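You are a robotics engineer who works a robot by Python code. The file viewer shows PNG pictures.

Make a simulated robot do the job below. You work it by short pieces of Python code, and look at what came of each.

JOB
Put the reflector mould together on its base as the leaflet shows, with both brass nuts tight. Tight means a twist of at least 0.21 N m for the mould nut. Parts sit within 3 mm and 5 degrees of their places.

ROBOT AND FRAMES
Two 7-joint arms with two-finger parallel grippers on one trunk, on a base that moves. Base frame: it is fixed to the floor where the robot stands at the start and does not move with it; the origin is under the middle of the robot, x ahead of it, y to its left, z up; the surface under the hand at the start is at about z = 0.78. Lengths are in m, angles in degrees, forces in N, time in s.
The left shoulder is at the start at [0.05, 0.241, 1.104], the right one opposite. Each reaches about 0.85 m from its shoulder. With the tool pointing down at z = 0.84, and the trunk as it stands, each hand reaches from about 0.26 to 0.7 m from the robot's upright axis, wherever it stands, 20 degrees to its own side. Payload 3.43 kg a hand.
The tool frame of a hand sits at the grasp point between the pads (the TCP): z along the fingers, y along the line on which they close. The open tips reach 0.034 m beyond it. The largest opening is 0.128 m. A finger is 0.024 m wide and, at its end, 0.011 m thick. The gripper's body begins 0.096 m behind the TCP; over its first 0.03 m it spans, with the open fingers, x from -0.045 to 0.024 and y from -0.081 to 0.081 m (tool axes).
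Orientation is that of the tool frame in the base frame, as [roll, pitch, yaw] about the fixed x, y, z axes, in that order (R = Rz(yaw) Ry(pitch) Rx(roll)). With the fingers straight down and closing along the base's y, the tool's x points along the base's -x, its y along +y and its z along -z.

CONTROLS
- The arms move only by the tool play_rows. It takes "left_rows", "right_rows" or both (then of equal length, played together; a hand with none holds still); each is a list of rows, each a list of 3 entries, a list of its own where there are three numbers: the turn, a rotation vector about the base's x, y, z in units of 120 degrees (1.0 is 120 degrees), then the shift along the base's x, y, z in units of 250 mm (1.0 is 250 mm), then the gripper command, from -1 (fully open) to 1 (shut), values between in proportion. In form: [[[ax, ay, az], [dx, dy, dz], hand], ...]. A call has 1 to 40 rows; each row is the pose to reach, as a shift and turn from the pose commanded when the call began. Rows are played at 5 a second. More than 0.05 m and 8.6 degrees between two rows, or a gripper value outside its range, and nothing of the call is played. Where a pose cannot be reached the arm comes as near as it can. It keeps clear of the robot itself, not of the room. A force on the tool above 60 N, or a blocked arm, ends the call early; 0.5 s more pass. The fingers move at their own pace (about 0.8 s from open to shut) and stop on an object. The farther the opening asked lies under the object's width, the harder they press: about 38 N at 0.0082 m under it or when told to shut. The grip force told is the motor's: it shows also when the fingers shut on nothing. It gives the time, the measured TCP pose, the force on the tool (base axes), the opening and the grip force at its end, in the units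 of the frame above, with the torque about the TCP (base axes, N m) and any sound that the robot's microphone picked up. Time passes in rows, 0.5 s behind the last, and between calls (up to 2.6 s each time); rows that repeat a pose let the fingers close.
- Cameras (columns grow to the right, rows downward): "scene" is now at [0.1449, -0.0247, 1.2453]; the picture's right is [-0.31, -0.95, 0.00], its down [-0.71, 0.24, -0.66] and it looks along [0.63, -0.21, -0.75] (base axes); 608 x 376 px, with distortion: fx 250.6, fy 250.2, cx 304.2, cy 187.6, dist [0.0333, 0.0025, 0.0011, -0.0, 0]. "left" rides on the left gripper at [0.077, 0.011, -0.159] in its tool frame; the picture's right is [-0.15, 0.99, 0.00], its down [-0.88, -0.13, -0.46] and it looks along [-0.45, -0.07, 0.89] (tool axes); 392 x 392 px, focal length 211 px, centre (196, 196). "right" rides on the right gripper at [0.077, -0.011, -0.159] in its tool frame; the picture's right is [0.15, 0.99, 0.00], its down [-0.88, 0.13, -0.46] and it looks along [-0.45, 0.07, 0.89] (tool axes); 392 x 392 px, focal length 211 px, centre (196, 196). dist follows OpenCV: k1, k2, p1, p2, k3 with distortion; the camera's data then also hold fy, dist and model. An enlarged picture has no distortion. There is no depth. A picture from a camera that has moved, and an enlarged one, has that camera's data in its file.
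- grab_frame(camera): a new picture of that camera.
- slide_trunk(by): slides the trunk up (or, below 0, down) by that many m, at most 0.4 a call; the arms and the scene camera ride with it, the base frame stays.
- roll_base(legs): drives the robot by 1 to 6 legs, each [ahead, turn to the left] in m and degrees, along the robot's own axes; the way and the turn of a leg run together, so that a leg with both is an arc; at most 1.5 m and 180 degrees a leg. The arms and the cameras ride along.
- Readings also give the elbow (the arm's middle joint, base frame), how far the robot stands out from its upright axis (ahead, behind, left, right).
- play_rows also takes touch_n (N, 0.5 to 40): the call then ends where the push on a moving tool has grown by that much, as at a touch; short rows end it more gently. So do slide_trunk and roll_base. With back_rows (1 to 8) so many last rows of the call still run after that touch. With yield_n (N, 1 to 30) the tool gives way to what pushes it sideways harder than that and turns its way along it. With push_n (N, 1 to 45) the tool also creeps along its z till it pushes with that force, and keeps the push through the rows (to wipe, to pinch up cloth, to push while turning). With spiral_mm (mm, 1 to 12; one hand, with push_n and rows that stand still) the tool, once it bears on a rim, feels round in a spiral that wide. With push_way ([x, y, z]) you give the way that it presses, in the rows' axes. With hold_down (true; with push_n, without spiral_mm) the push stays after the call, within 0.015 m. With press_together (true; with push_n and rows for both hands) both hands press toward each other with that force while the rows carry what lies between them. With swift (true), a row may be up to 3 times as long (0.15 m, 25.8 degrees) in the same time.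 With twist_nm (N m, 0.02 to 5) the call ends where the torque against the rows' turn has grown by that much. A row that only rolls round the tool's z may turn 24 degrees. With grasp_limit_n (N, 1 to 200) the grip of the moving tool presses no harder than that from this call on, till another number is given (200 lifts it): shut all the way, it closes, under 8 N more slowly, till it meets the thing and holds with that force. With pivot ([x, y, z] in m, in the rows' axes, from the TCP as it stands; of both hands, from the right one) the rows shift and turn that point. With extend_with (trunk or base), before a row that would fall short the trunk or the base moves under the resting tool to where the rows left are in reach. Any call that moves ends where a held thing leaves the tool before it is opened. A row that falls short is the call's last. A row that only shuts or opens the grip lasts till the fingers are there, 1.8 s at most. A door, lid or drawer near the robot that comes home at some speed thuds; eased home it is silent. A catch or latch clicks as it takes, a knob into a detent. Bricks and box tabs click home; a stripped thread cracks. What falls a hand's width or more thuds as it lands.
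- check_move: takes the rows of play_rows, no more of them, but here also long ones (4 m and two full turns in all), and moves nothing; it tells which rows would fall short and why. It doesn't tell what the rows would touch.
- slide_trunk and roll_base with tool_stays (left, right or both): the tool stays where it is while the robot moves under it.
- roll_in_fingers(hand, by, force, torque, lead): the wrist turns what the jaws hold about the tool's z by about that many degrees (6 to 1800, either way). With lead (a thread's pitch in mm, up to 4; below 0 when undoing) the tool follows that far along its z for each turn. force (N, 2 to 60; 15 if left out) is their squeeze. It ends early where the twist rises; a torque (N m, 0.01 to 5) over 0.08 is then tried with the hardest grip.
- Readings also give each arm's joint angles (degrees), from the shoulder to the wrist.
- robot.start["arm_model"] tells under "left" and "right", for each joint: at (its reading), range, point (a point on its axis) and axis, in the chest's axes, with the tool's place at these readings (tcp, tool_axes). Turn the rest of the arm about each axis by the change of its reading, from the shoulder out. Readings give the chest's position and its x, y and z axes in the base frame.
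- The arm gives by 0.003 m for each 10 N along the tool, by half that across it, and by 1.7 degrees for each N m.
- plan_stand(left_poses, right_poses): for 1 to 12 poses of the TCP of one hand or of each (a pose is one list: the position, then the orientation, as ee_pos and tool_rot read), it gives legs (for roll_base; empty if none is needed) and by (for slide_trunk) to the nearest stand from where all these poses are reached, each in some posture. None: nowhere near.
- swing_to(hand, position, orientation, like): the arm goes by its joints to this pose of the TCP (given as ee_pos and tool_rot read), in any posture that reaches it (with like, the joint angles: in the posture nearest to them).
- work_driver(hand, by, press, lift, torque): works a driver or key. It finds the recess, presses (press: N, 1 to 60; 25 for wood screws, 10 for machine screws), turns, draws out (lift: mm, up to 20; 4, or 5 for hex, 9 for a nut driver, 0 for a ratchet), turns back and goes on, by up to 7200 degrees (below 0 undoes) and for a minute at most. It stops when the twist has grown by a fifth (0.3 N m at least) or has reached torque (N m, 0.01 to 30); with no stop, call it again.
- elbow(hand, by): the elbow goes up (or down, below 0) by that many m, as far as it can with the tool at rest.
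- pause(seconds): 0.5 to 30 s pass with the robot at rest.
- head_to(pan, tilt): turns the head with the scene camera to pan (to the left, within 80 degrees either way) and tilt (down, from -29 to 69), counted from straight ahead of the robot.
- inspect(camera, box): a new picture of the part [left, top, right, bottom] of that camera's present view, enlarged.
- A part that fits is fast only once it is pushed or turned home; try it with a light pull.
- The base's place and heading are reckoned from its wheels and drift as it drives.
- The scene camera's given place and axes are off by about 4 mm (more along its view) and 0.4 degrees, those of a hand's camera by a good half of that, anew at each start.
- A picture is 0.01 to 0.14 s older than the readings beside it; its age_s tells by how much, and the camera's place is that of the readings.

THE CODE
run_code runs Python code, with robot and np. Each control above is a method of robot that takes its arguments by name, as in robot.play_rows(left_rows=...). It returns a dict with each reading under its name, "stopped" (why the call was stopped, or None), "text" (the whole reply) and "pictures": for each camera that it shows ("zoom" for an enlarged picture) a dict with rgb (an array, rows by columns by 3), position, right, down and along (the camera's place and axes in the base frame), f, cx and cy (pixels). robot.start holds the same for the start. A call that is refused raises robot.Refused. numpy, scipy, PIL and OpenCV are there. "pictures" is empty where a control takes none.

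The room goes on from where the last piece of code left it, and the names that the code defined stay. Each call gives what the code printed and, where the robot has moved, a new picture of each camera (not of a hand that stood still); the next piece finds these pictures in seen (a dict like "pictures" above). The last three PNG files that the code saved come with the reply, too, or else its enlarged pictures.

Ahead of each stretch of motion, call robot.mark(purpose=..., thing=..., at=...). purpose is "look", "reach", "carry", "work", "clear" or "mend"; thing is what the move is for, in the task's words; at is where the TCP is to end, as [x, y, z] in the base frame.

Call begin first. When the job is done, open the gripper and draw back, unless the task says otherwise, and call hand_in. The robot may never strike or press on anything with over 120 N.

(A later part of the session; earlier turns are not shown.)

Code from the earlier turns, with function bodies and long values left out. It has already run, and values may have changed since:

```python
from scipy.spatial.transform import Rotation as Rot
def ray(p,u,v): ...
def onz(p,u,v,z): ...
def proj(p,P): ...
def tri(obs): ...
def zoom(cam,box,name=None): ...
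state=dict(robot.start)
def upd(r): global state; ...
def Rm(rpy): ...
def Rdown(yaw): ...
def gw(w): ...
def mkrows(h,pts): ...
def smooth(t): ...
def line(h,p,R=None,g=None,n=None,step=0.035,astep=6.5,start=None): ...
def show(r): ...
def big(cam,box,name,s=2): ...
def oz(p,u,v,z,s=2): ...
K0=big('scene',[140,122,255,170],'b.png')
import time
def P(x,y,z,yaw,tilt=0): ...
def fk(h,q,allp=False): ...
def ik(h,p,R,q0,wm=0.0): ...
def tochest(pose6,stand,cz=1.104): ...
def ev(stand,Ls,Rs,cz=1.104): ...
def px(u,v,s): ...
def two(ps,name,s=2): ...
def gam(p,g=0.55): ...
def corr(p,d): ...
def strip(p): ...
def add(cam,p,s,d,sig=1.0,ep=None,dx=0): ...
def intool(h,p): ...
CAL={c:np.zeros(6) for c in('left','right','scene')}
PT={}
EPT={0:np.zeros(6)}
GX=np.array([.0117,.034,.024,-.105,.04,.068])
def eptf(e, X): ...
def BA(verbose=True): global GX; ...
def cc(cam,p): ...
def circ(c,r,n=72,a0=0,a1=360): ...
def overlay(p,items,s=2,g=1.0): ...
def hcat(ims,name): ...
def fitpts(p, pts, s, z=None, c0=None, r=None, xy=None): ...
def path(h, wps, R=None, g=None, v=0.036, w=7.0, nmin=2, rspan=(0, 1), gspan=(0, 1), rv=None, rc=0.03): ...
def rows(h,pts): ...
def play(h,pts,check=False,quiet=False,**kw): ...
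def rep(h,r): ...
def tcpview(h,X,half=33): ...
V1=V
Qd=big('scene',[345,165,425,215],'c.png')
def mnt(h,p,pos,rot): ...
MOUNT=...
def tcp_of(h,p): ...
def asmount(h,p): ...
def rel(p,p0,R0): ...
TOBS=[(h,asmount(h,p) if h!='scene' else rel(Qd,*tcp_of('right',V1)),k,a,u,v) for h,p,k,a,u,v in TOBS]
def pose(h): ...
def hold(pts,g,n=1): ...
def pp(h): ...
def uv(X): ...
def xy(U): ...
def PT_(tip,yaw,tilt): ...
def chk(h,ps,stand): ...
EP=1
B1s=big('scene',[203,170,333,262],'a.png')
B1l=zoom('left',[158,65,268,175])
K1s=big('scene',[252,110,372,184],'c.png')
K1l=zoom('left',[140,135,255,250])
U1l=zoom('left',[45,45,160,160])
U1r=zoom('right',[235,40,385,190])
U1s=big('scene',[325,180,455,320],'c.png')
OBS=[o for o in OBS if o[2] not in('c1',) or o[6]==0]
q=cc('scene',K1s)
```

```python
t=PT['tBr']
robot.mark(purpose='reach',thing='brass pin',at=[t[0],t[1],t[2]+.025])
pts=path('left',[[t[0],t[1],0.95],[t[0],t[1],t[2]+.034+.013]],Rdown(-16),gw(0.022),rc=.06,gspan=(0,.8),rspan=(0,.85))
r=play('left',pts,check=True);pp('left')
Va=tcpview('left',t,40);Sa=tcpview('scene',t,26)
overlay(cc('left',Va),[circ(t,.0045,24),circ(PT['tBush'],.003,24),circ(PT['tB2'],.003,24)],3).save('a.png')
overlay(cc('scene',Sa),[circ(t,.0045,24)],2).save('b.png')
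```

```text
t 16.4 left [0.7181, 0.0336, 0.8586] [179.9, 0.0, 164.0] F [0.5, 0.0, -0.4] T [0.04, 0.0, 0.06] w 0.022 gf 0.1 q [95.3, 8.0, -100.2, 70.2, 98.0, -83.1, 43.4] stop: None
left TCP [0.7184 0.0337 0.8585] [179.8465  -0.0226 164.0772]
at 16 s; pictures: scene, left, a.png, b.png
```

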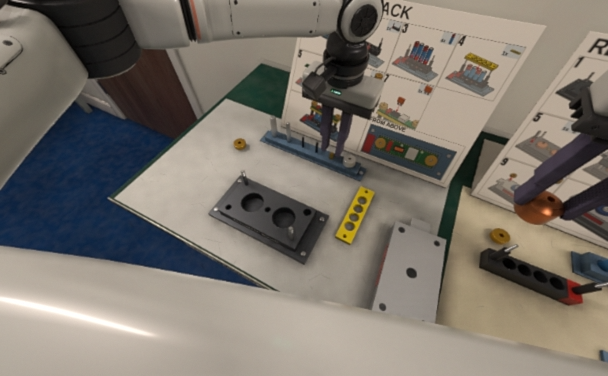

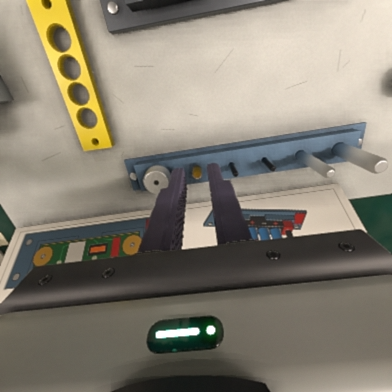

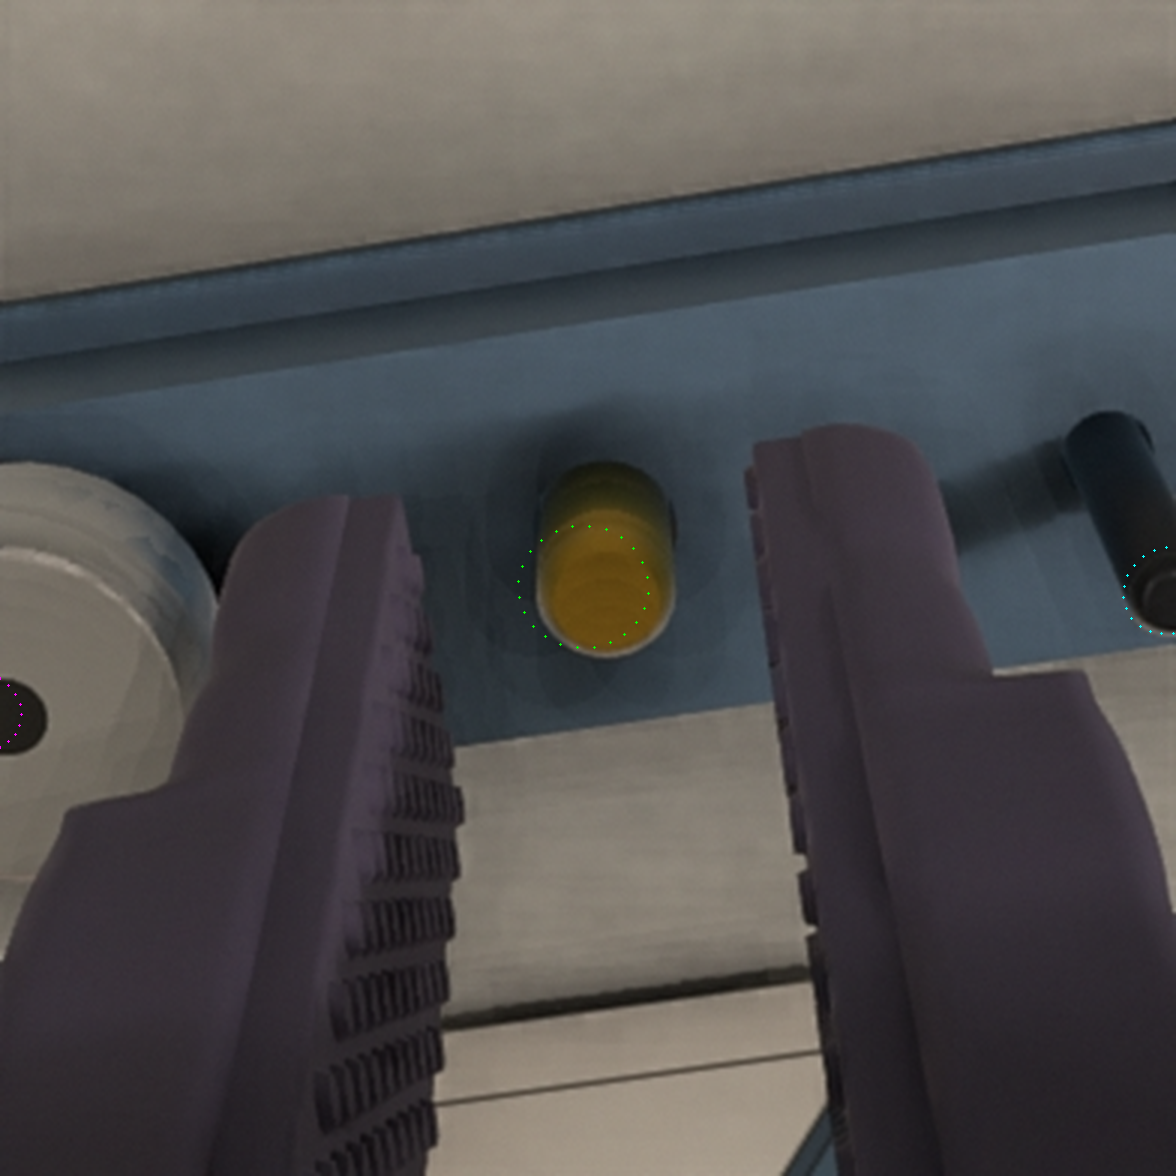

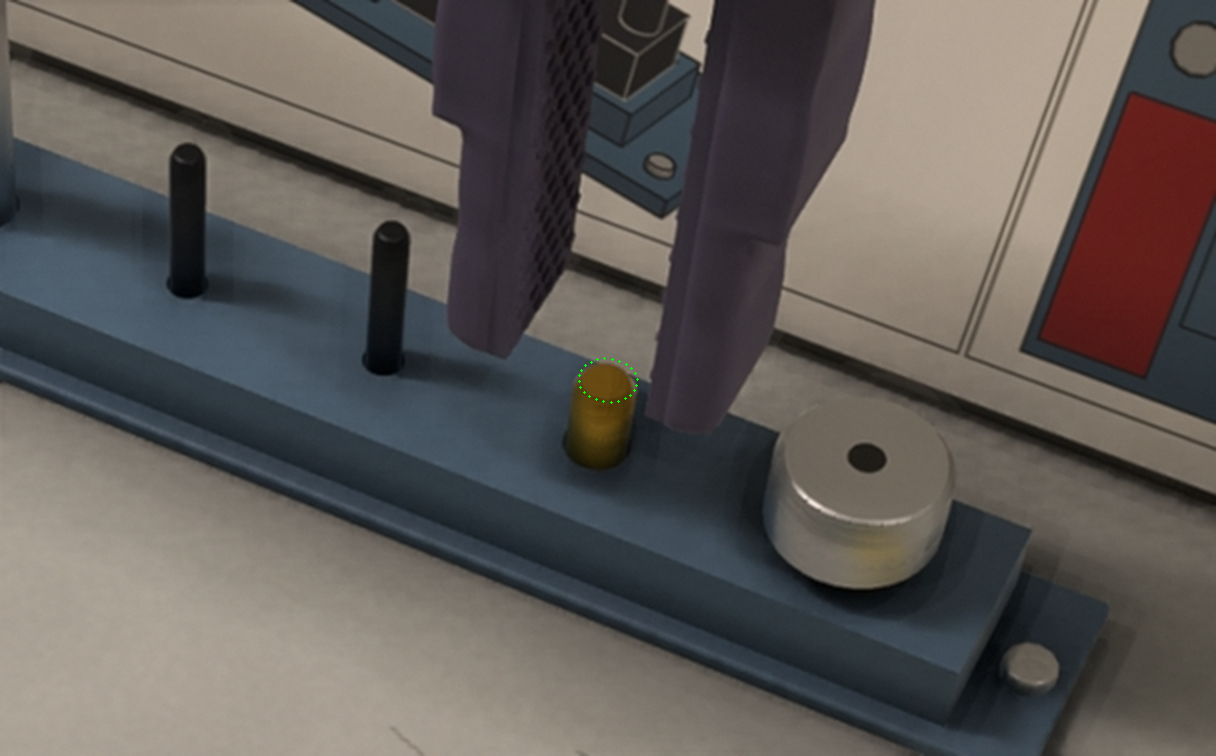

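```python
Vb=zoom('left',[225,110,392,277]);Vc=zoom('left',[40,0,230,190]);two([Vb],'a.png',3);two([Vc],'b.png',3)
```

```text
at 16 s; pictures: a.png, b.png
```

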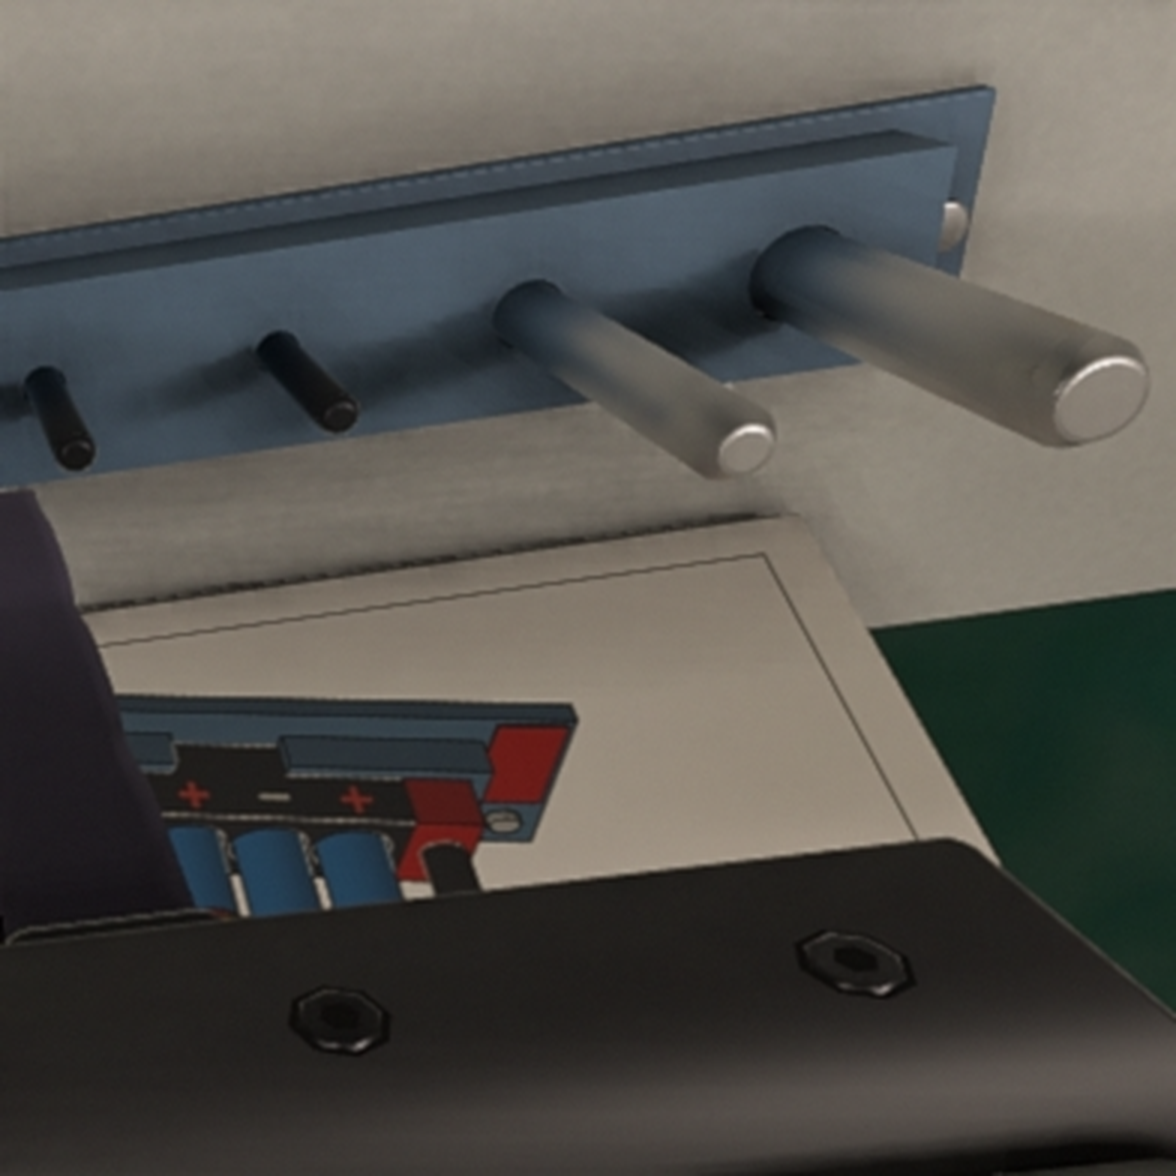

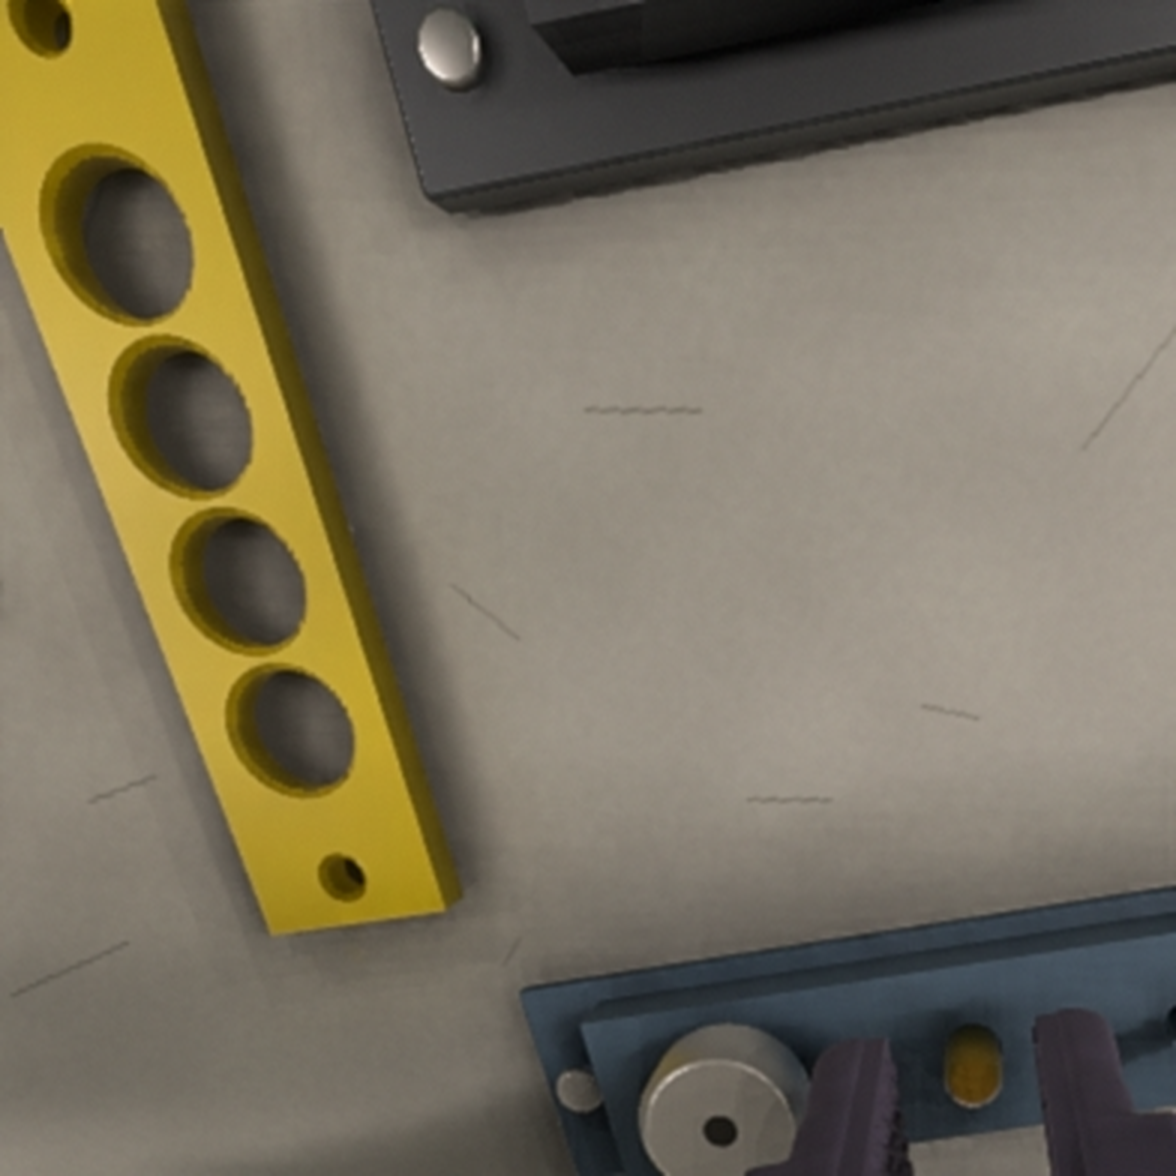

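```python
from scipy.sparse import lil_matrix
add('left',Vb,3,dict(tThick=(1101,399),tThin=(747,448),tB1=(339,414),tB2=(76,454)),.7)
add('left',Vc,3,dict(scBR=(446,47),y1=(116,234),yF=(342,877),tBush=(720,1131),rkR=(576,1090)),.7)
add('left',Va,3,dict(tBr=(606,598)),.7)
add('scene',Sa,2,dict(tBr=(605,381),tBush=(867,457),tB2=(392,230),tB1=(188,152),rkR=(1031,665)))
hw=state['left_width']/2
for uv_,a in[((400,494),(1,-1,hw)),((753,444),(1,1,hw))]: TOBS.append(('left',asmount('left',Va),'tip',a,*px(*uv_,3)))
TOBS=[t for t in TOBS if t[0]!='scene' and not(t[2]=='tip' and t[3][0]<0 and t[3][1]<0)]
XOBS=[]  # head camera sees a fingertip corner: (scene pic, hand, hand pic, (sx,sy,half width), u, v)
for uv_,a in[((291,493),(1,1,.0341)),((771,478),(1,-1,.0341)),((728,355),(-1,-1,.0341))]: XOBS.append((strip(Qd),'right',strip(V1),a,*px(*uv_,2)))
for uv_,a in[((506,357),(1,1,hw)),((647,415),(1,-1,hw)),((574,248),(-1,1,hw))]: XOBS.append((strip(Sa),'left',strip(Va),a,*px(*uv_,2)))
PE={}
def pk(cam,p): return (cam,)+tuple(np.round(p['position'],4))
def perr(p,e):
    q=dict(p);R=Rot.from_rotvec(e[3:]).as_matrix();q['position']=np.array(p['position'])+e[:3]
    for k in('right','down','along'): q[k]=R@np.array(p[k])
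    return q
SIGP=np.r_[[.0007]*3,[np.radians(.08)]*3]
def BA(verbose=True,thr=2.5):
    global GX
    cnt={}
    for o in OBS: cnt[o[2]]=cnt.get(o[2],0)+1
    names=sorted(n for n in cnt if cnt[n]>1)
    for n in names:
        if n not in PT: PT[n]=tri([(corr(o[1],CAL[o[0]]),o[3],o[4]) for o in OBS if o[2]==n])[0]
    O=[o for o in OBS if o[2] in names];eps=[e for e in sorted(EPT) if e!=EP]
    keys=sorted({pk(o[0],o[1]) for o in O}|{pk('scene',o[0]) for o in XOBS}|{pk(o[1],o[2]) for o in XOBS})
    blocks=[(('c',c),CAL[c]) for c in CAL]+[('g',GX)]+[(('e',e),EPT[e]) for e in eps]+[(k,PE.get(k,np.zeros(6))) for k in keys]+[(('p',n),PT[n]) for n in names]
    sl={};i=0
    for k,v in blocks: sl[k]=slice(i,i+len(v));i+=len(v)
    x=np.concatenate([v for k,v in blocks]);terms=[]
    for o in O:
        def fo(c,e,X,E=None,o=o):
            return (proj(corr(perr(o[1],e),c),X if E is None else eptf(E,X))[0]-[o[3],o[4]])/o[5]
        terms.append((fo,[('c',o[0]),pk(o[0],o[1]),('p',o[2])]+([('e',o[6])] if o[6]!=EP else []),(o[0],o[2],o[6])))
    for h,p,kind,a,u,v in TOBS:
        def ft(c,g,p=p,kind=kind,a=a,u=u,v=v):
            Y=[a[0]*g[0],a[1]*a[2],g[1]] if kind=='tip' else [g[2],[-g[5],-g[4],g[4],g[5]][a],g[3]]
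            return proj(corr(p,c),Y)[0]-[u,v]
        terms.append((ft,[('c',h),'g'],(h,kind,a)))
    for ps,h,ph,a,u,v in XOBS:
        def fx(c,es,eh,g,ps=ps,h=h,ph=ph,a=a,u=u,v=v):
            p0,R0=tcp_of(h,perr(ph,eh));return proj(corr(perr(ps,es),c),p0+R0.apply([a[0]*g[0],a[1]*a[2],g[1]]))[0]-[u,v]
        terms.append((fx,[('c','scene'),pk('scene',ps),pk(h,ph),'g'],('x',h,a)))
    nobs=len(terms)
    for c in CAL: terms.append((lambda d:np.r_[d[:2]/.003,d[2]/.007,d[3:]/np.radians(.35)],[('c',c)],None))
    terms.append((lambda g:np.array([(g[0]-.0117)/.0005,(g[1]-.034)/.0003,(g[2]-.024)/.002]),['g'],None))
    for e in eps: terms.append((lambda E:E/[.03,.03,.001,.002,.002,.05],[('e',e)],None))
    for k in keys: terms.append((lambda e:e/SIGP,[k],None))
    for it in range(3):
        H=np.zeros((len(x),len(x)));b=np.zeros(len(x));res=[]
        for j,(f,ks,lab) in enumerate(terms):
            a=[x[sl[k]].copy() for k in ks];r0=f(*a);J=[];ix=[]
            for m,k in enumerate(ks):
                for d in range(len(a[m])):
                    a[m][d]+=1e-6;J.append((f(*a)-r0)/1e-6);a[m][d]-=1e-6;ix.append(sl[k].start+d)
            J=np.array(J).T;w=1/np.sqrt(1+(r0@r0)/4) if j<nobs else 1.
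            H[np.ix_(ix,ix)]+=w*J.T@J;b[ix]+=w*J.T@r0
            if j<nobs: res.append(r0)
        x=x-np.linalg.solve(H+1e-3*np.eye(len(x)),b)
    for c in CAL: CAL[c]=x[sl[('c',c)]]
    GX=x[sl['g']]
    for e in eps: EPT[e]=x[sl[('e',e)]]
    for k in keys: PE[k]=x[sl[k]]
    for n in names: PT[n]=x[sl[('p',n)]]
    if verbose:
        for c in CAL: print(c,CAL[c][:3]*1000,np.degrees(CAL[c][3:]))
        print('rms',np.sqrt((np.array(res)**2).mean()),GX)
        for t_,r_ in zip(terms,res):
            if np.linalg.norm(r_)>thr: print('  ',t_[2],r_)
def cc(cam,p): return corr(perr(p,PE.get(pk(cam,p),np.zeros(6))),CAL[cam])
def truepose(h,p): return tcp_of(h,perr(p,PE.get(pk(h,p),np.zeros(6))))
t0=time.time();BA();print(time.time()-t0)
for k,v in PE.items(): print(k[0],np.array(k[1:]),v[:3]*1000,np.degrees(v[3:]))
for n in('tBr','tB1','tB2','tThin','tThick','tBush','cen','pl','pr','thin','thick','sBL','sFR','s1'): print(n,PT[n])
p0,R0=truepose('left',Va);print('pin top in tool',R0.inv().apply(PT['tBr']-p0),p0)
```

```text
left [-0.2191  0.0818  2.3017] [ 0.1524 -0.0134 -0.0653]
right [-1.4028  0.5307  9.66  ] [-0.0411 -0.2853 -0.1775]
scene [ 2.6717  0.2765 -4.1214] [-0.2904  0.2082 -0.3802]
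rms 0.5549675367709499 [ 0.0115  0.034   0.0224 -0.1028  0.0291  0.0531]
   ('left', 'tip', (1, 1, 0.011)) [-3.0223  0.7642]
   ('x', 'right', (1, 1, 0.0341)) [ 2.4011 -0.8195]
   ('x', 'left', (1, -1, 0.011)) [-3.1791 -3.8774]
   ('x', 'left', (-1, 1, 0.011)) [-0.9148  3.9763]
3.0592031478881836
left [0.2864 0.0987 1.3097] [-0.5775 -0.3559  0.0534] [-0.0263  0.0743 -0.076 ]
left [0.4813 0.1102 1.3106] [ 0.2165  0.0167 -0.7455] [ 0.056  -0.0008 -0.0189]
left [0.6473 0.065  1.0181] [-0.363  -0.1614  0.5739] [ 0.0051 -0.0016 -0.0053]
right [ 0.1719 -0.4517  1.1818] [ 0.2949  0.4565 -0.4964] [-0.0108  0.0218 -0.0084]
right [ 0.2305 -0.2212  1.2106] [0.4614 0.347  0.752 ] [ 0.0115 -0.0711  0.0509]
right [ 0.3455 -0.2784  1.0248] [-0.2038 -0.6078 -0.37  ] [-0.0369 -0.0038  0.0051]
right [ 0.4997 -0.2582  1.1289] [0.1062 0.449  0.2089] [ 0.0384 -0.0087  0.0021]
scene [ 0.1449 -0.0247  1.248 ] [ 0.2585 -0.0916  0.0218] [ 0.0214 -0.0242 -0.0007]
scene [ 0.145  -0.0246  1.246 ] [-0.2324  0.2516  0.0897] [ 0.0002 -0.0116  0.0049]
scene [0.3386 0.0199 1.2364] [-0.1082 -0.2491  0.053 ] [-0.0323  0.0167  0.0057]
scene [0.3386 0.0199 1.2366] [ 0.1473 -0.0551 -0.1409] [-0.0274  0.014   0.0046]
tBr [0.7211 0.0327 0.8103]
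tB1 [0.7402 0.1036 0.8257]
tB2 [0.731  0.0692 0.8254]
tThin [0.7507 0.1404 0.853 ]
tThick [0.7615 0.1788 0.853 ]
tBush [ 0.7096 -0.0087  0.8158]
cen [0.5521 0.1331 0.8079]
pl [0.5614 0.1679 0.8073]
pr [0.5422 0.0985 0.8076]
thin [0.5412 0.2097 0.8076]
thick [0.5631 0.0567 0.8079]
sBL [0.6012 0.1931 0.8525]
sFR [0.5035 0.0729 0.8539]
s1 [ 0.3996 -0.3249  0.779 ]
pin top in tool [-0.0032 -0.0001  0.0488] [0.718  0.0336 0.8591]
at 16 s; pictures: none, as the robot has not moved
```

```python
def fingers(h,ph,w):
    p0,R0=truepose(h,ph);out=[]
    for sg in(-1,1):
        L=[[x,sg*w/2,.034] for x in np.linspace(-.0115,.0115,12)]+[[sx*.0115,sg*w/2,z] for sx in(-1,1) for z in np.linspace(.01,.034,10)]
        out.append(p0+R0.apply(L))
    return out
def vline(c,z0,z1,n=12): return np.array([[c[0],c[1],z] for z in np.linspace(z0,z1,n)])
t=PT['tBr']
Sb=tcpview('scene',t+[0,0,.012],14)
overlay(cc('scene',Sb),fingers('left',Va,.022)+[circ(t,.0035,24),circ(t-[0,0,.0148],.005,24)],2,.7).save('a.png')
overlay(cc('left',Va),fingers('left',Va,.022)+[circ(t,.0035,24),circ(t-[0,0,.0148],.005,24)],3,.7).save('b.png')
```

```text
at 16 s; pictures: a.png, b.png
```

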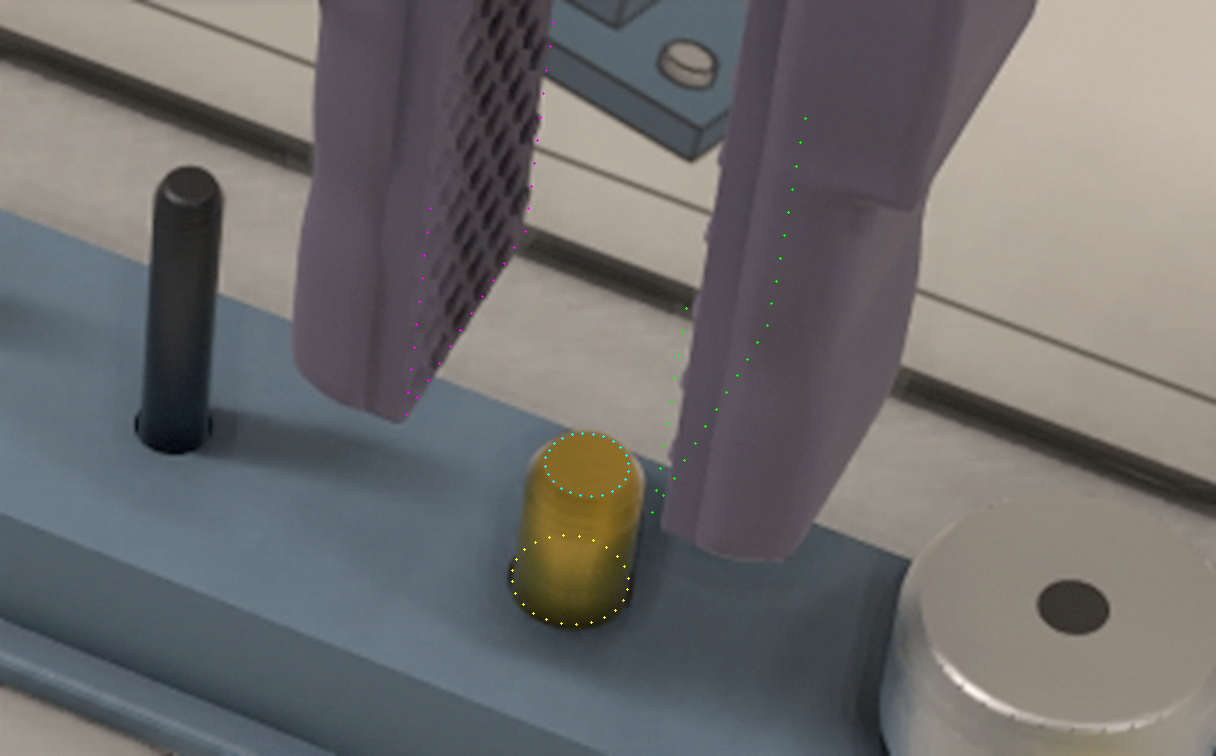

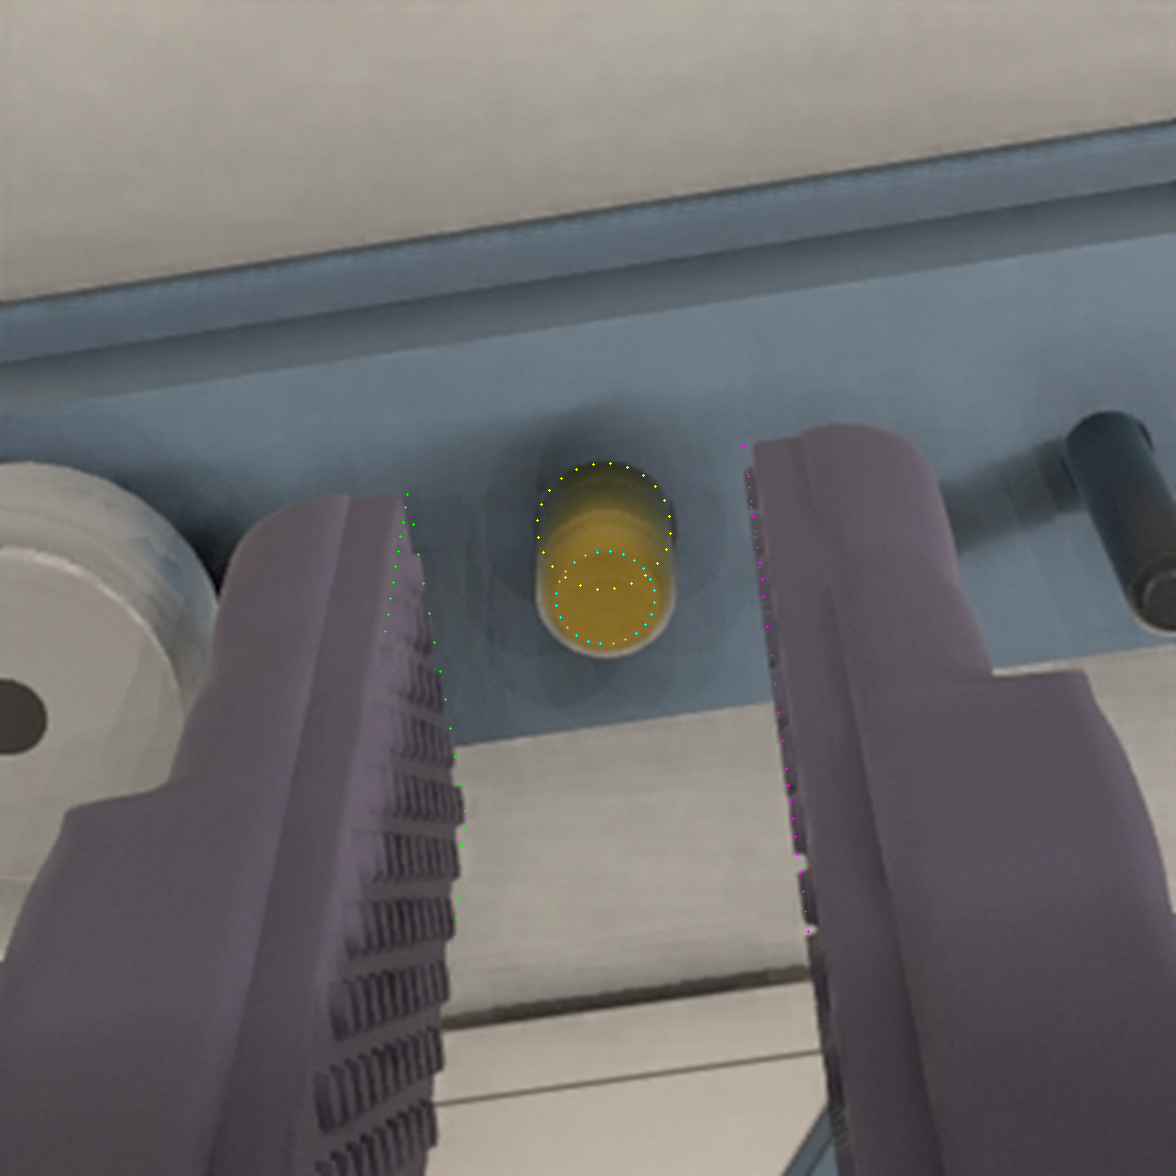

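```python
PAD=.0006
TOBS=[(h,p,k,(a[0],a[1],a[2]+PAD) if k=='tip' else a,u,v) for h,p,k,a,u,v in TOBS]
XOBS=[(ps,h,ph,(a[0],a[1],a[2]+PAD),u,v) for ps,h,ph,a,u,v in XOBS if not(h=='left' and a[0]<0)]
BA()
for k,v in PE.items(): print(k[0],np.array(k[1:]),v[:3]*1000,np.degrees(v[3:]))
for n in('tBr','tB1','tB2','tThin','tThick','tBush','cen','pl','pr','thin','thick','sBL','sFR','s1'): print(n,PT[n])
p0,R0=truepose('left',Va);print('pin top in tool',R0.inv().apply(PT['tBr']-p0),p0)
```

```text
left [-0.2427  0.2605  0.3608] [ 0.1457 -0.0092 -0.0667]
right [-1.4227  0.7305  7.7818] [-0.0349 -0.2729 -0.1818]
scene [ 1.9634  0.6241 -6.2545] [-0.2219  0.2436 -0.3862]
rms 0.32725136793152726 [ 0.0116  0.034   0.0226 -0.1041  0.0294  0.0535]
left [0.2864 0.0987 1.3097] [-0.5778 -0.0479  0.0555] [-0.0051  0.0681 -0.0701]
left [0.4813 0.1102 1.3106] [ 0.1262  0.1657 -0.608 ] [ 0.0669 -0.0002 -0.0235]
left [0.6473 0.065  1.0181] [-0.2551 -0.1635  0.4527] [ 0.0048  0.0042 -0.0092]
right [ 0.1719 -0.4517  1.1818] [ 0.1621  0.1593 -0.4307] [-0.023   0.0247 -0.0178]
right [ 0.2305 -0.2212  1.2106] [0.4315 0.4541 0.8293] [ 0.0215 -0.0723  0.0538]
right [ 0.3455 -0.2784  1.0248] [-0.0351 -0.7629 -0.4807] [-0.032  -0.0016  0.0175]
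right [ 0.4997 -0.2582  1.1289] [0.1027 0.2998 0.153 ] [ 0.0259 -0.0085  0.0016]
scene [ 0.1449 -0.0247  1.248 ] [0.1511 0.0803 0.0765] [ 0.0143 -0.0237 -0.0027]
scene [ 0.145  -0.0246  1.246 ] [-0.1311  0.1168  0.0567] [ 0.0052 -0.0145 -0.0034]
scene [0.3386 0.0199 1.2364] [-0.0181 -0.2588  0.0137] [-0.0329  0.02    0.0129]
scene [0.3386 0.0199 1.2366] [ 0.0434 -0.0429 -0.1181] [-0.0257  0.0102  0.0067]
tBr [0.7206 0.033  0.8117]
tB1 [0.7398 0.104  0.8271]
tB2 [0.7306 0.0695 0.8268]
tThin [0.7503 0.1408 0.8545]
tThick [0.7611 0.1792 0.8545]
tBush [ 0.7091 -0.0085  0.8173]
cen [0.5515 0.1335 0.809 ]
pl [0.5607 0.1683 0.8085]
pr [0.5415 0.0988 0.8088]
thin [0.5406 0.2102 0.8087]
thick [0.5624 0.0569 0.8091]
sBL [0.6006 0.1936 0.8537]
sFR [0.5028 0.0732 0.8551]
s1 [ 0.3988 -0.3255  0.7797]
pin top in tool [-0.0026 -0.      0.0473] [0.7181 0.0336 0.859 ]
at 16 s; pictures: none, as the robot has not moved
```

```python
def cur(h):
    p=robot.grab_frame(camera=h)['pictures'][h];return p
LASTE={'left':PE[pk('left',Va)],'right':np.zeros(6)}
def tgt(h,X,off,R,e=None):
    # TCP target (in reading frame) that puts tool point `off` on true point X
    e=LASTE[h] if e is None else e
    return np.array(X)-R.apply(off)-(e[:3]+np.cross(e[3:],-R.apply(MOUNT[h][0])))
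R=Rdown(-16);T=tgt('left',PT['tBr'],[0,0,.025],R);print(T)
r=play('left',hold(path('left',[T],R,v=.012),1.0,1));pg,Rg=pp('left')
Vg=tcpview('left',PT['tBr'],33)
assert 0.005<r['left_width']<0.012
robot.mark(purpose='carry',thing='brass pin',at=[*PT['cen'][:2],.85])
r=play('left',path('left',[pg+[0,0,.028]],v=.012));p1,R1=pp('left')
Vh=tcpview('left',p1+[0,0,-.035],33);Sh=tcpview('scene',p1+[0,0,-.04],20)
two([Vg,Vh],'a.png');two([Sh],'b.png')
```

```text
[0.7209 0.0331 0.8363]
t 18.0 left [0.7197, 0.0319, 0.8375] [179.9, -0.1, 164.1] F [0.3, 0.0, -0.3] T [-0.03, -0.01, -0.02] w 0.0083 gf 37.9 q [93.0, 7.3, -100.9, 68.8, 96.5, -81.5, 42.8] stop: None
left TCP [0.7213 0.0329 0.8385] [179.8147  -0.038  164.1509]
t 19.1 left [0.7203, 0.0316, 0.8669] [180.0, -0.1, 164.0] F [0.0, 0.5, -0.4] T [-0.01, 0.03, -0.01] w 0.0083 gf 37.8 q [96.7, 7.4, -100.6, 69.1, 99.7, -83.5, 42.7] stop: None
left TCP [0.7197 0.0332 0.8657] [179.863   -0.0576 164.0234]
at 19 s; pictures: scene, left, a.png, b.png
```

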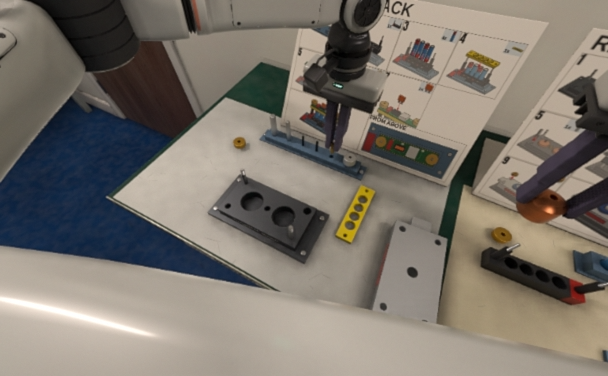

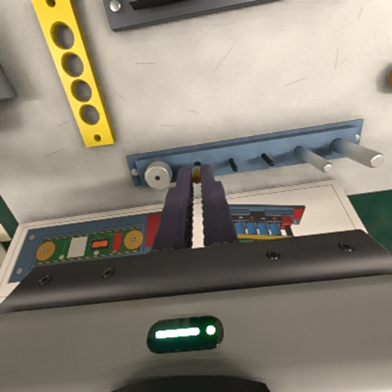

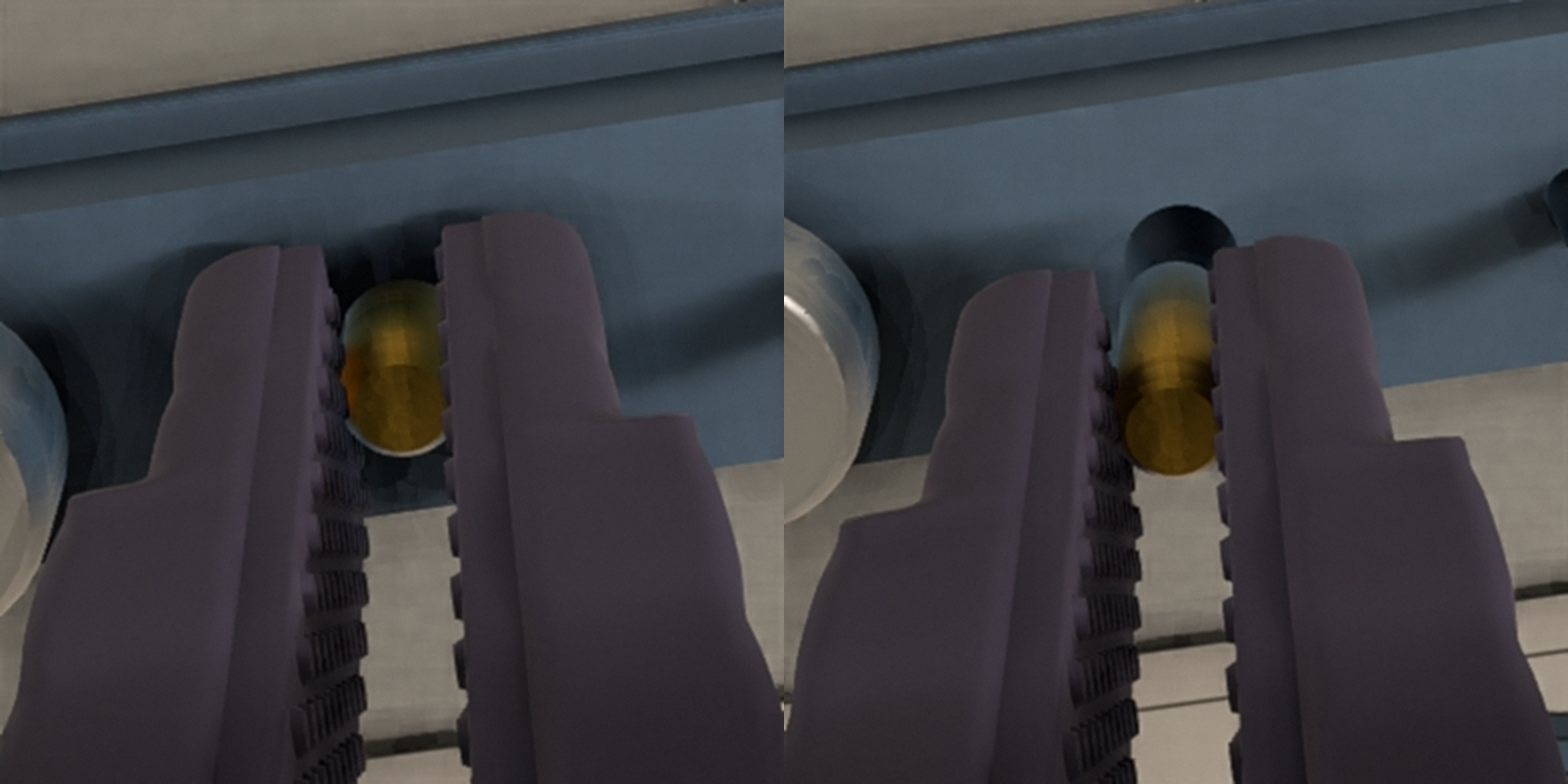

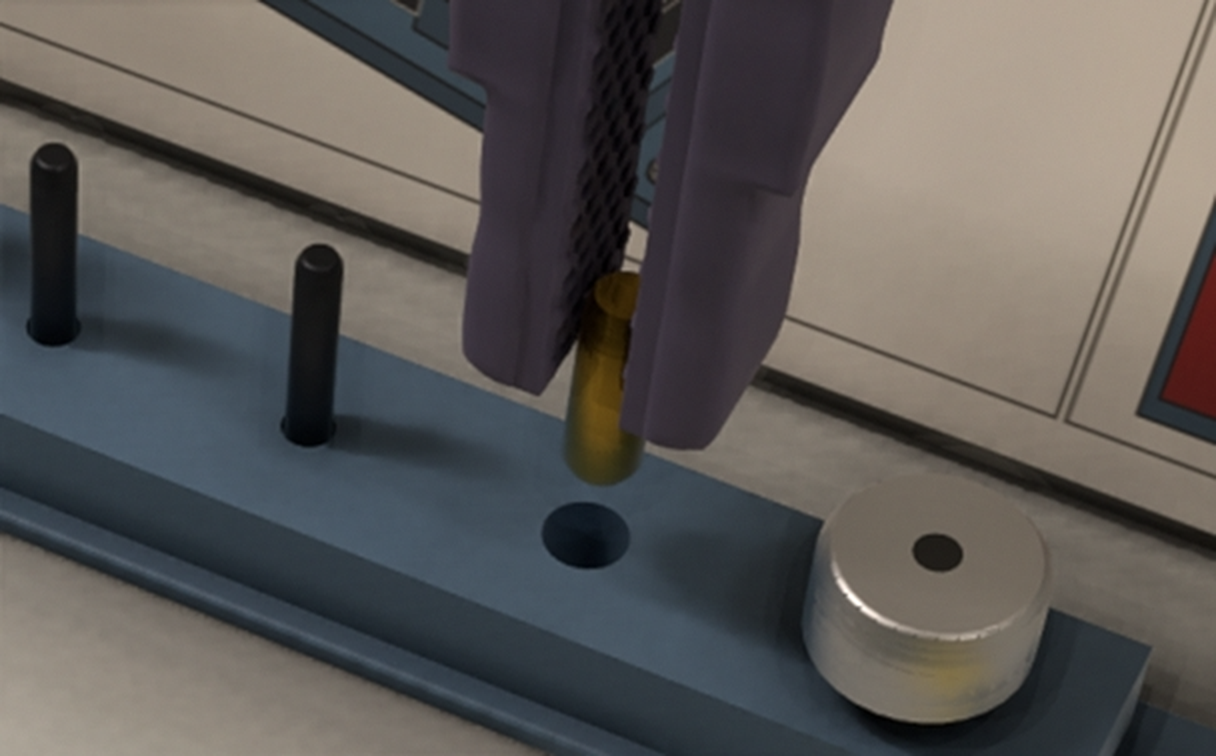

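```python
def tool_ray_z(h,p,u,v,z): return onz(corr(asmount(h,p),CAL[h]),u,v,z)
top=tool_ray_z('left',Vh,*px(386,432,2),.0263);print('top in tool',top)
for L in(.026,.028,.030): print(L,'bottom near edge',tool_ray_z('left',Vh,*px(392,261,2),.0263+L-.002))
q=cc('scene',Sh);o,d=ray(q,*px(620,294,2));print('top z by head cam',o+d*((p1-o)[:2]@d[:2])/(d[:2]@d[:2]))
o,d=ray(q,*px(604,461,2));print('bottom',o+d*((p1-o)[:2]@d[:2])/(d[:2]@d[:2]))
o,d=ray(q,*px(586,535,2));print('rack top',o+d*((p1-o)[:2]@d[:2])/(d[:2]@d[:2]))
c=PT['cen'];LASTE['left']=np.zeros(6)
r=play('left',path('left',[[.70,.045,.89],[c[0],c[1],.895],[c[0],c[1],.872]],Rdown(-16),rc=.02),check=True);p1,R1=pp('left')
Vh2=tcpview('left',c,33);Sh2=tcpview('scene',c+[0,0,.012],20);Vw=zoom('left',[80,60,320,300])
overlay(cc('left',Vh2),[circ(c,.006,36)],3,.6).save('a.png');overlay(cc('scene',Sh2),[circ(c,.006,36)],2,.6).save('b.png');two([gam(Vw)],'c.png',3)
```

```text
top in tool [-0.0002 -0.0004  0.0263]
0.026 bottom near edge [0.0058 0.001  0.0503]
0.028 bottom near edge [0.0051 0.0009 0.0523]
0.03 bottom near edge [0.0044 0.0009 0.0543]
top z by head cam [0.7198 0.0332 0.84  ]
bottom [0.7198 0.0322 0.8115]
rack top [0.7198 0.033  0.7978]
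t 21.2 left [0.55, 0.1347, 0.8723] [-180.0, -0.1, 164.0] F [0.0, -1.1, 0.5] T [-0.02, -0.02, -0.01] w 0.0083 gf 37.8 q [102.0, 37.1, -102.0, 122.3, 95.6, -81.0, 65.9] stop: None
left TCP [0.5512 0.1341 0.8718] [-179.9901    0.0616  164.049 ]
at 21 s; pictures: scene, left, a.png, b.png, c.png
```

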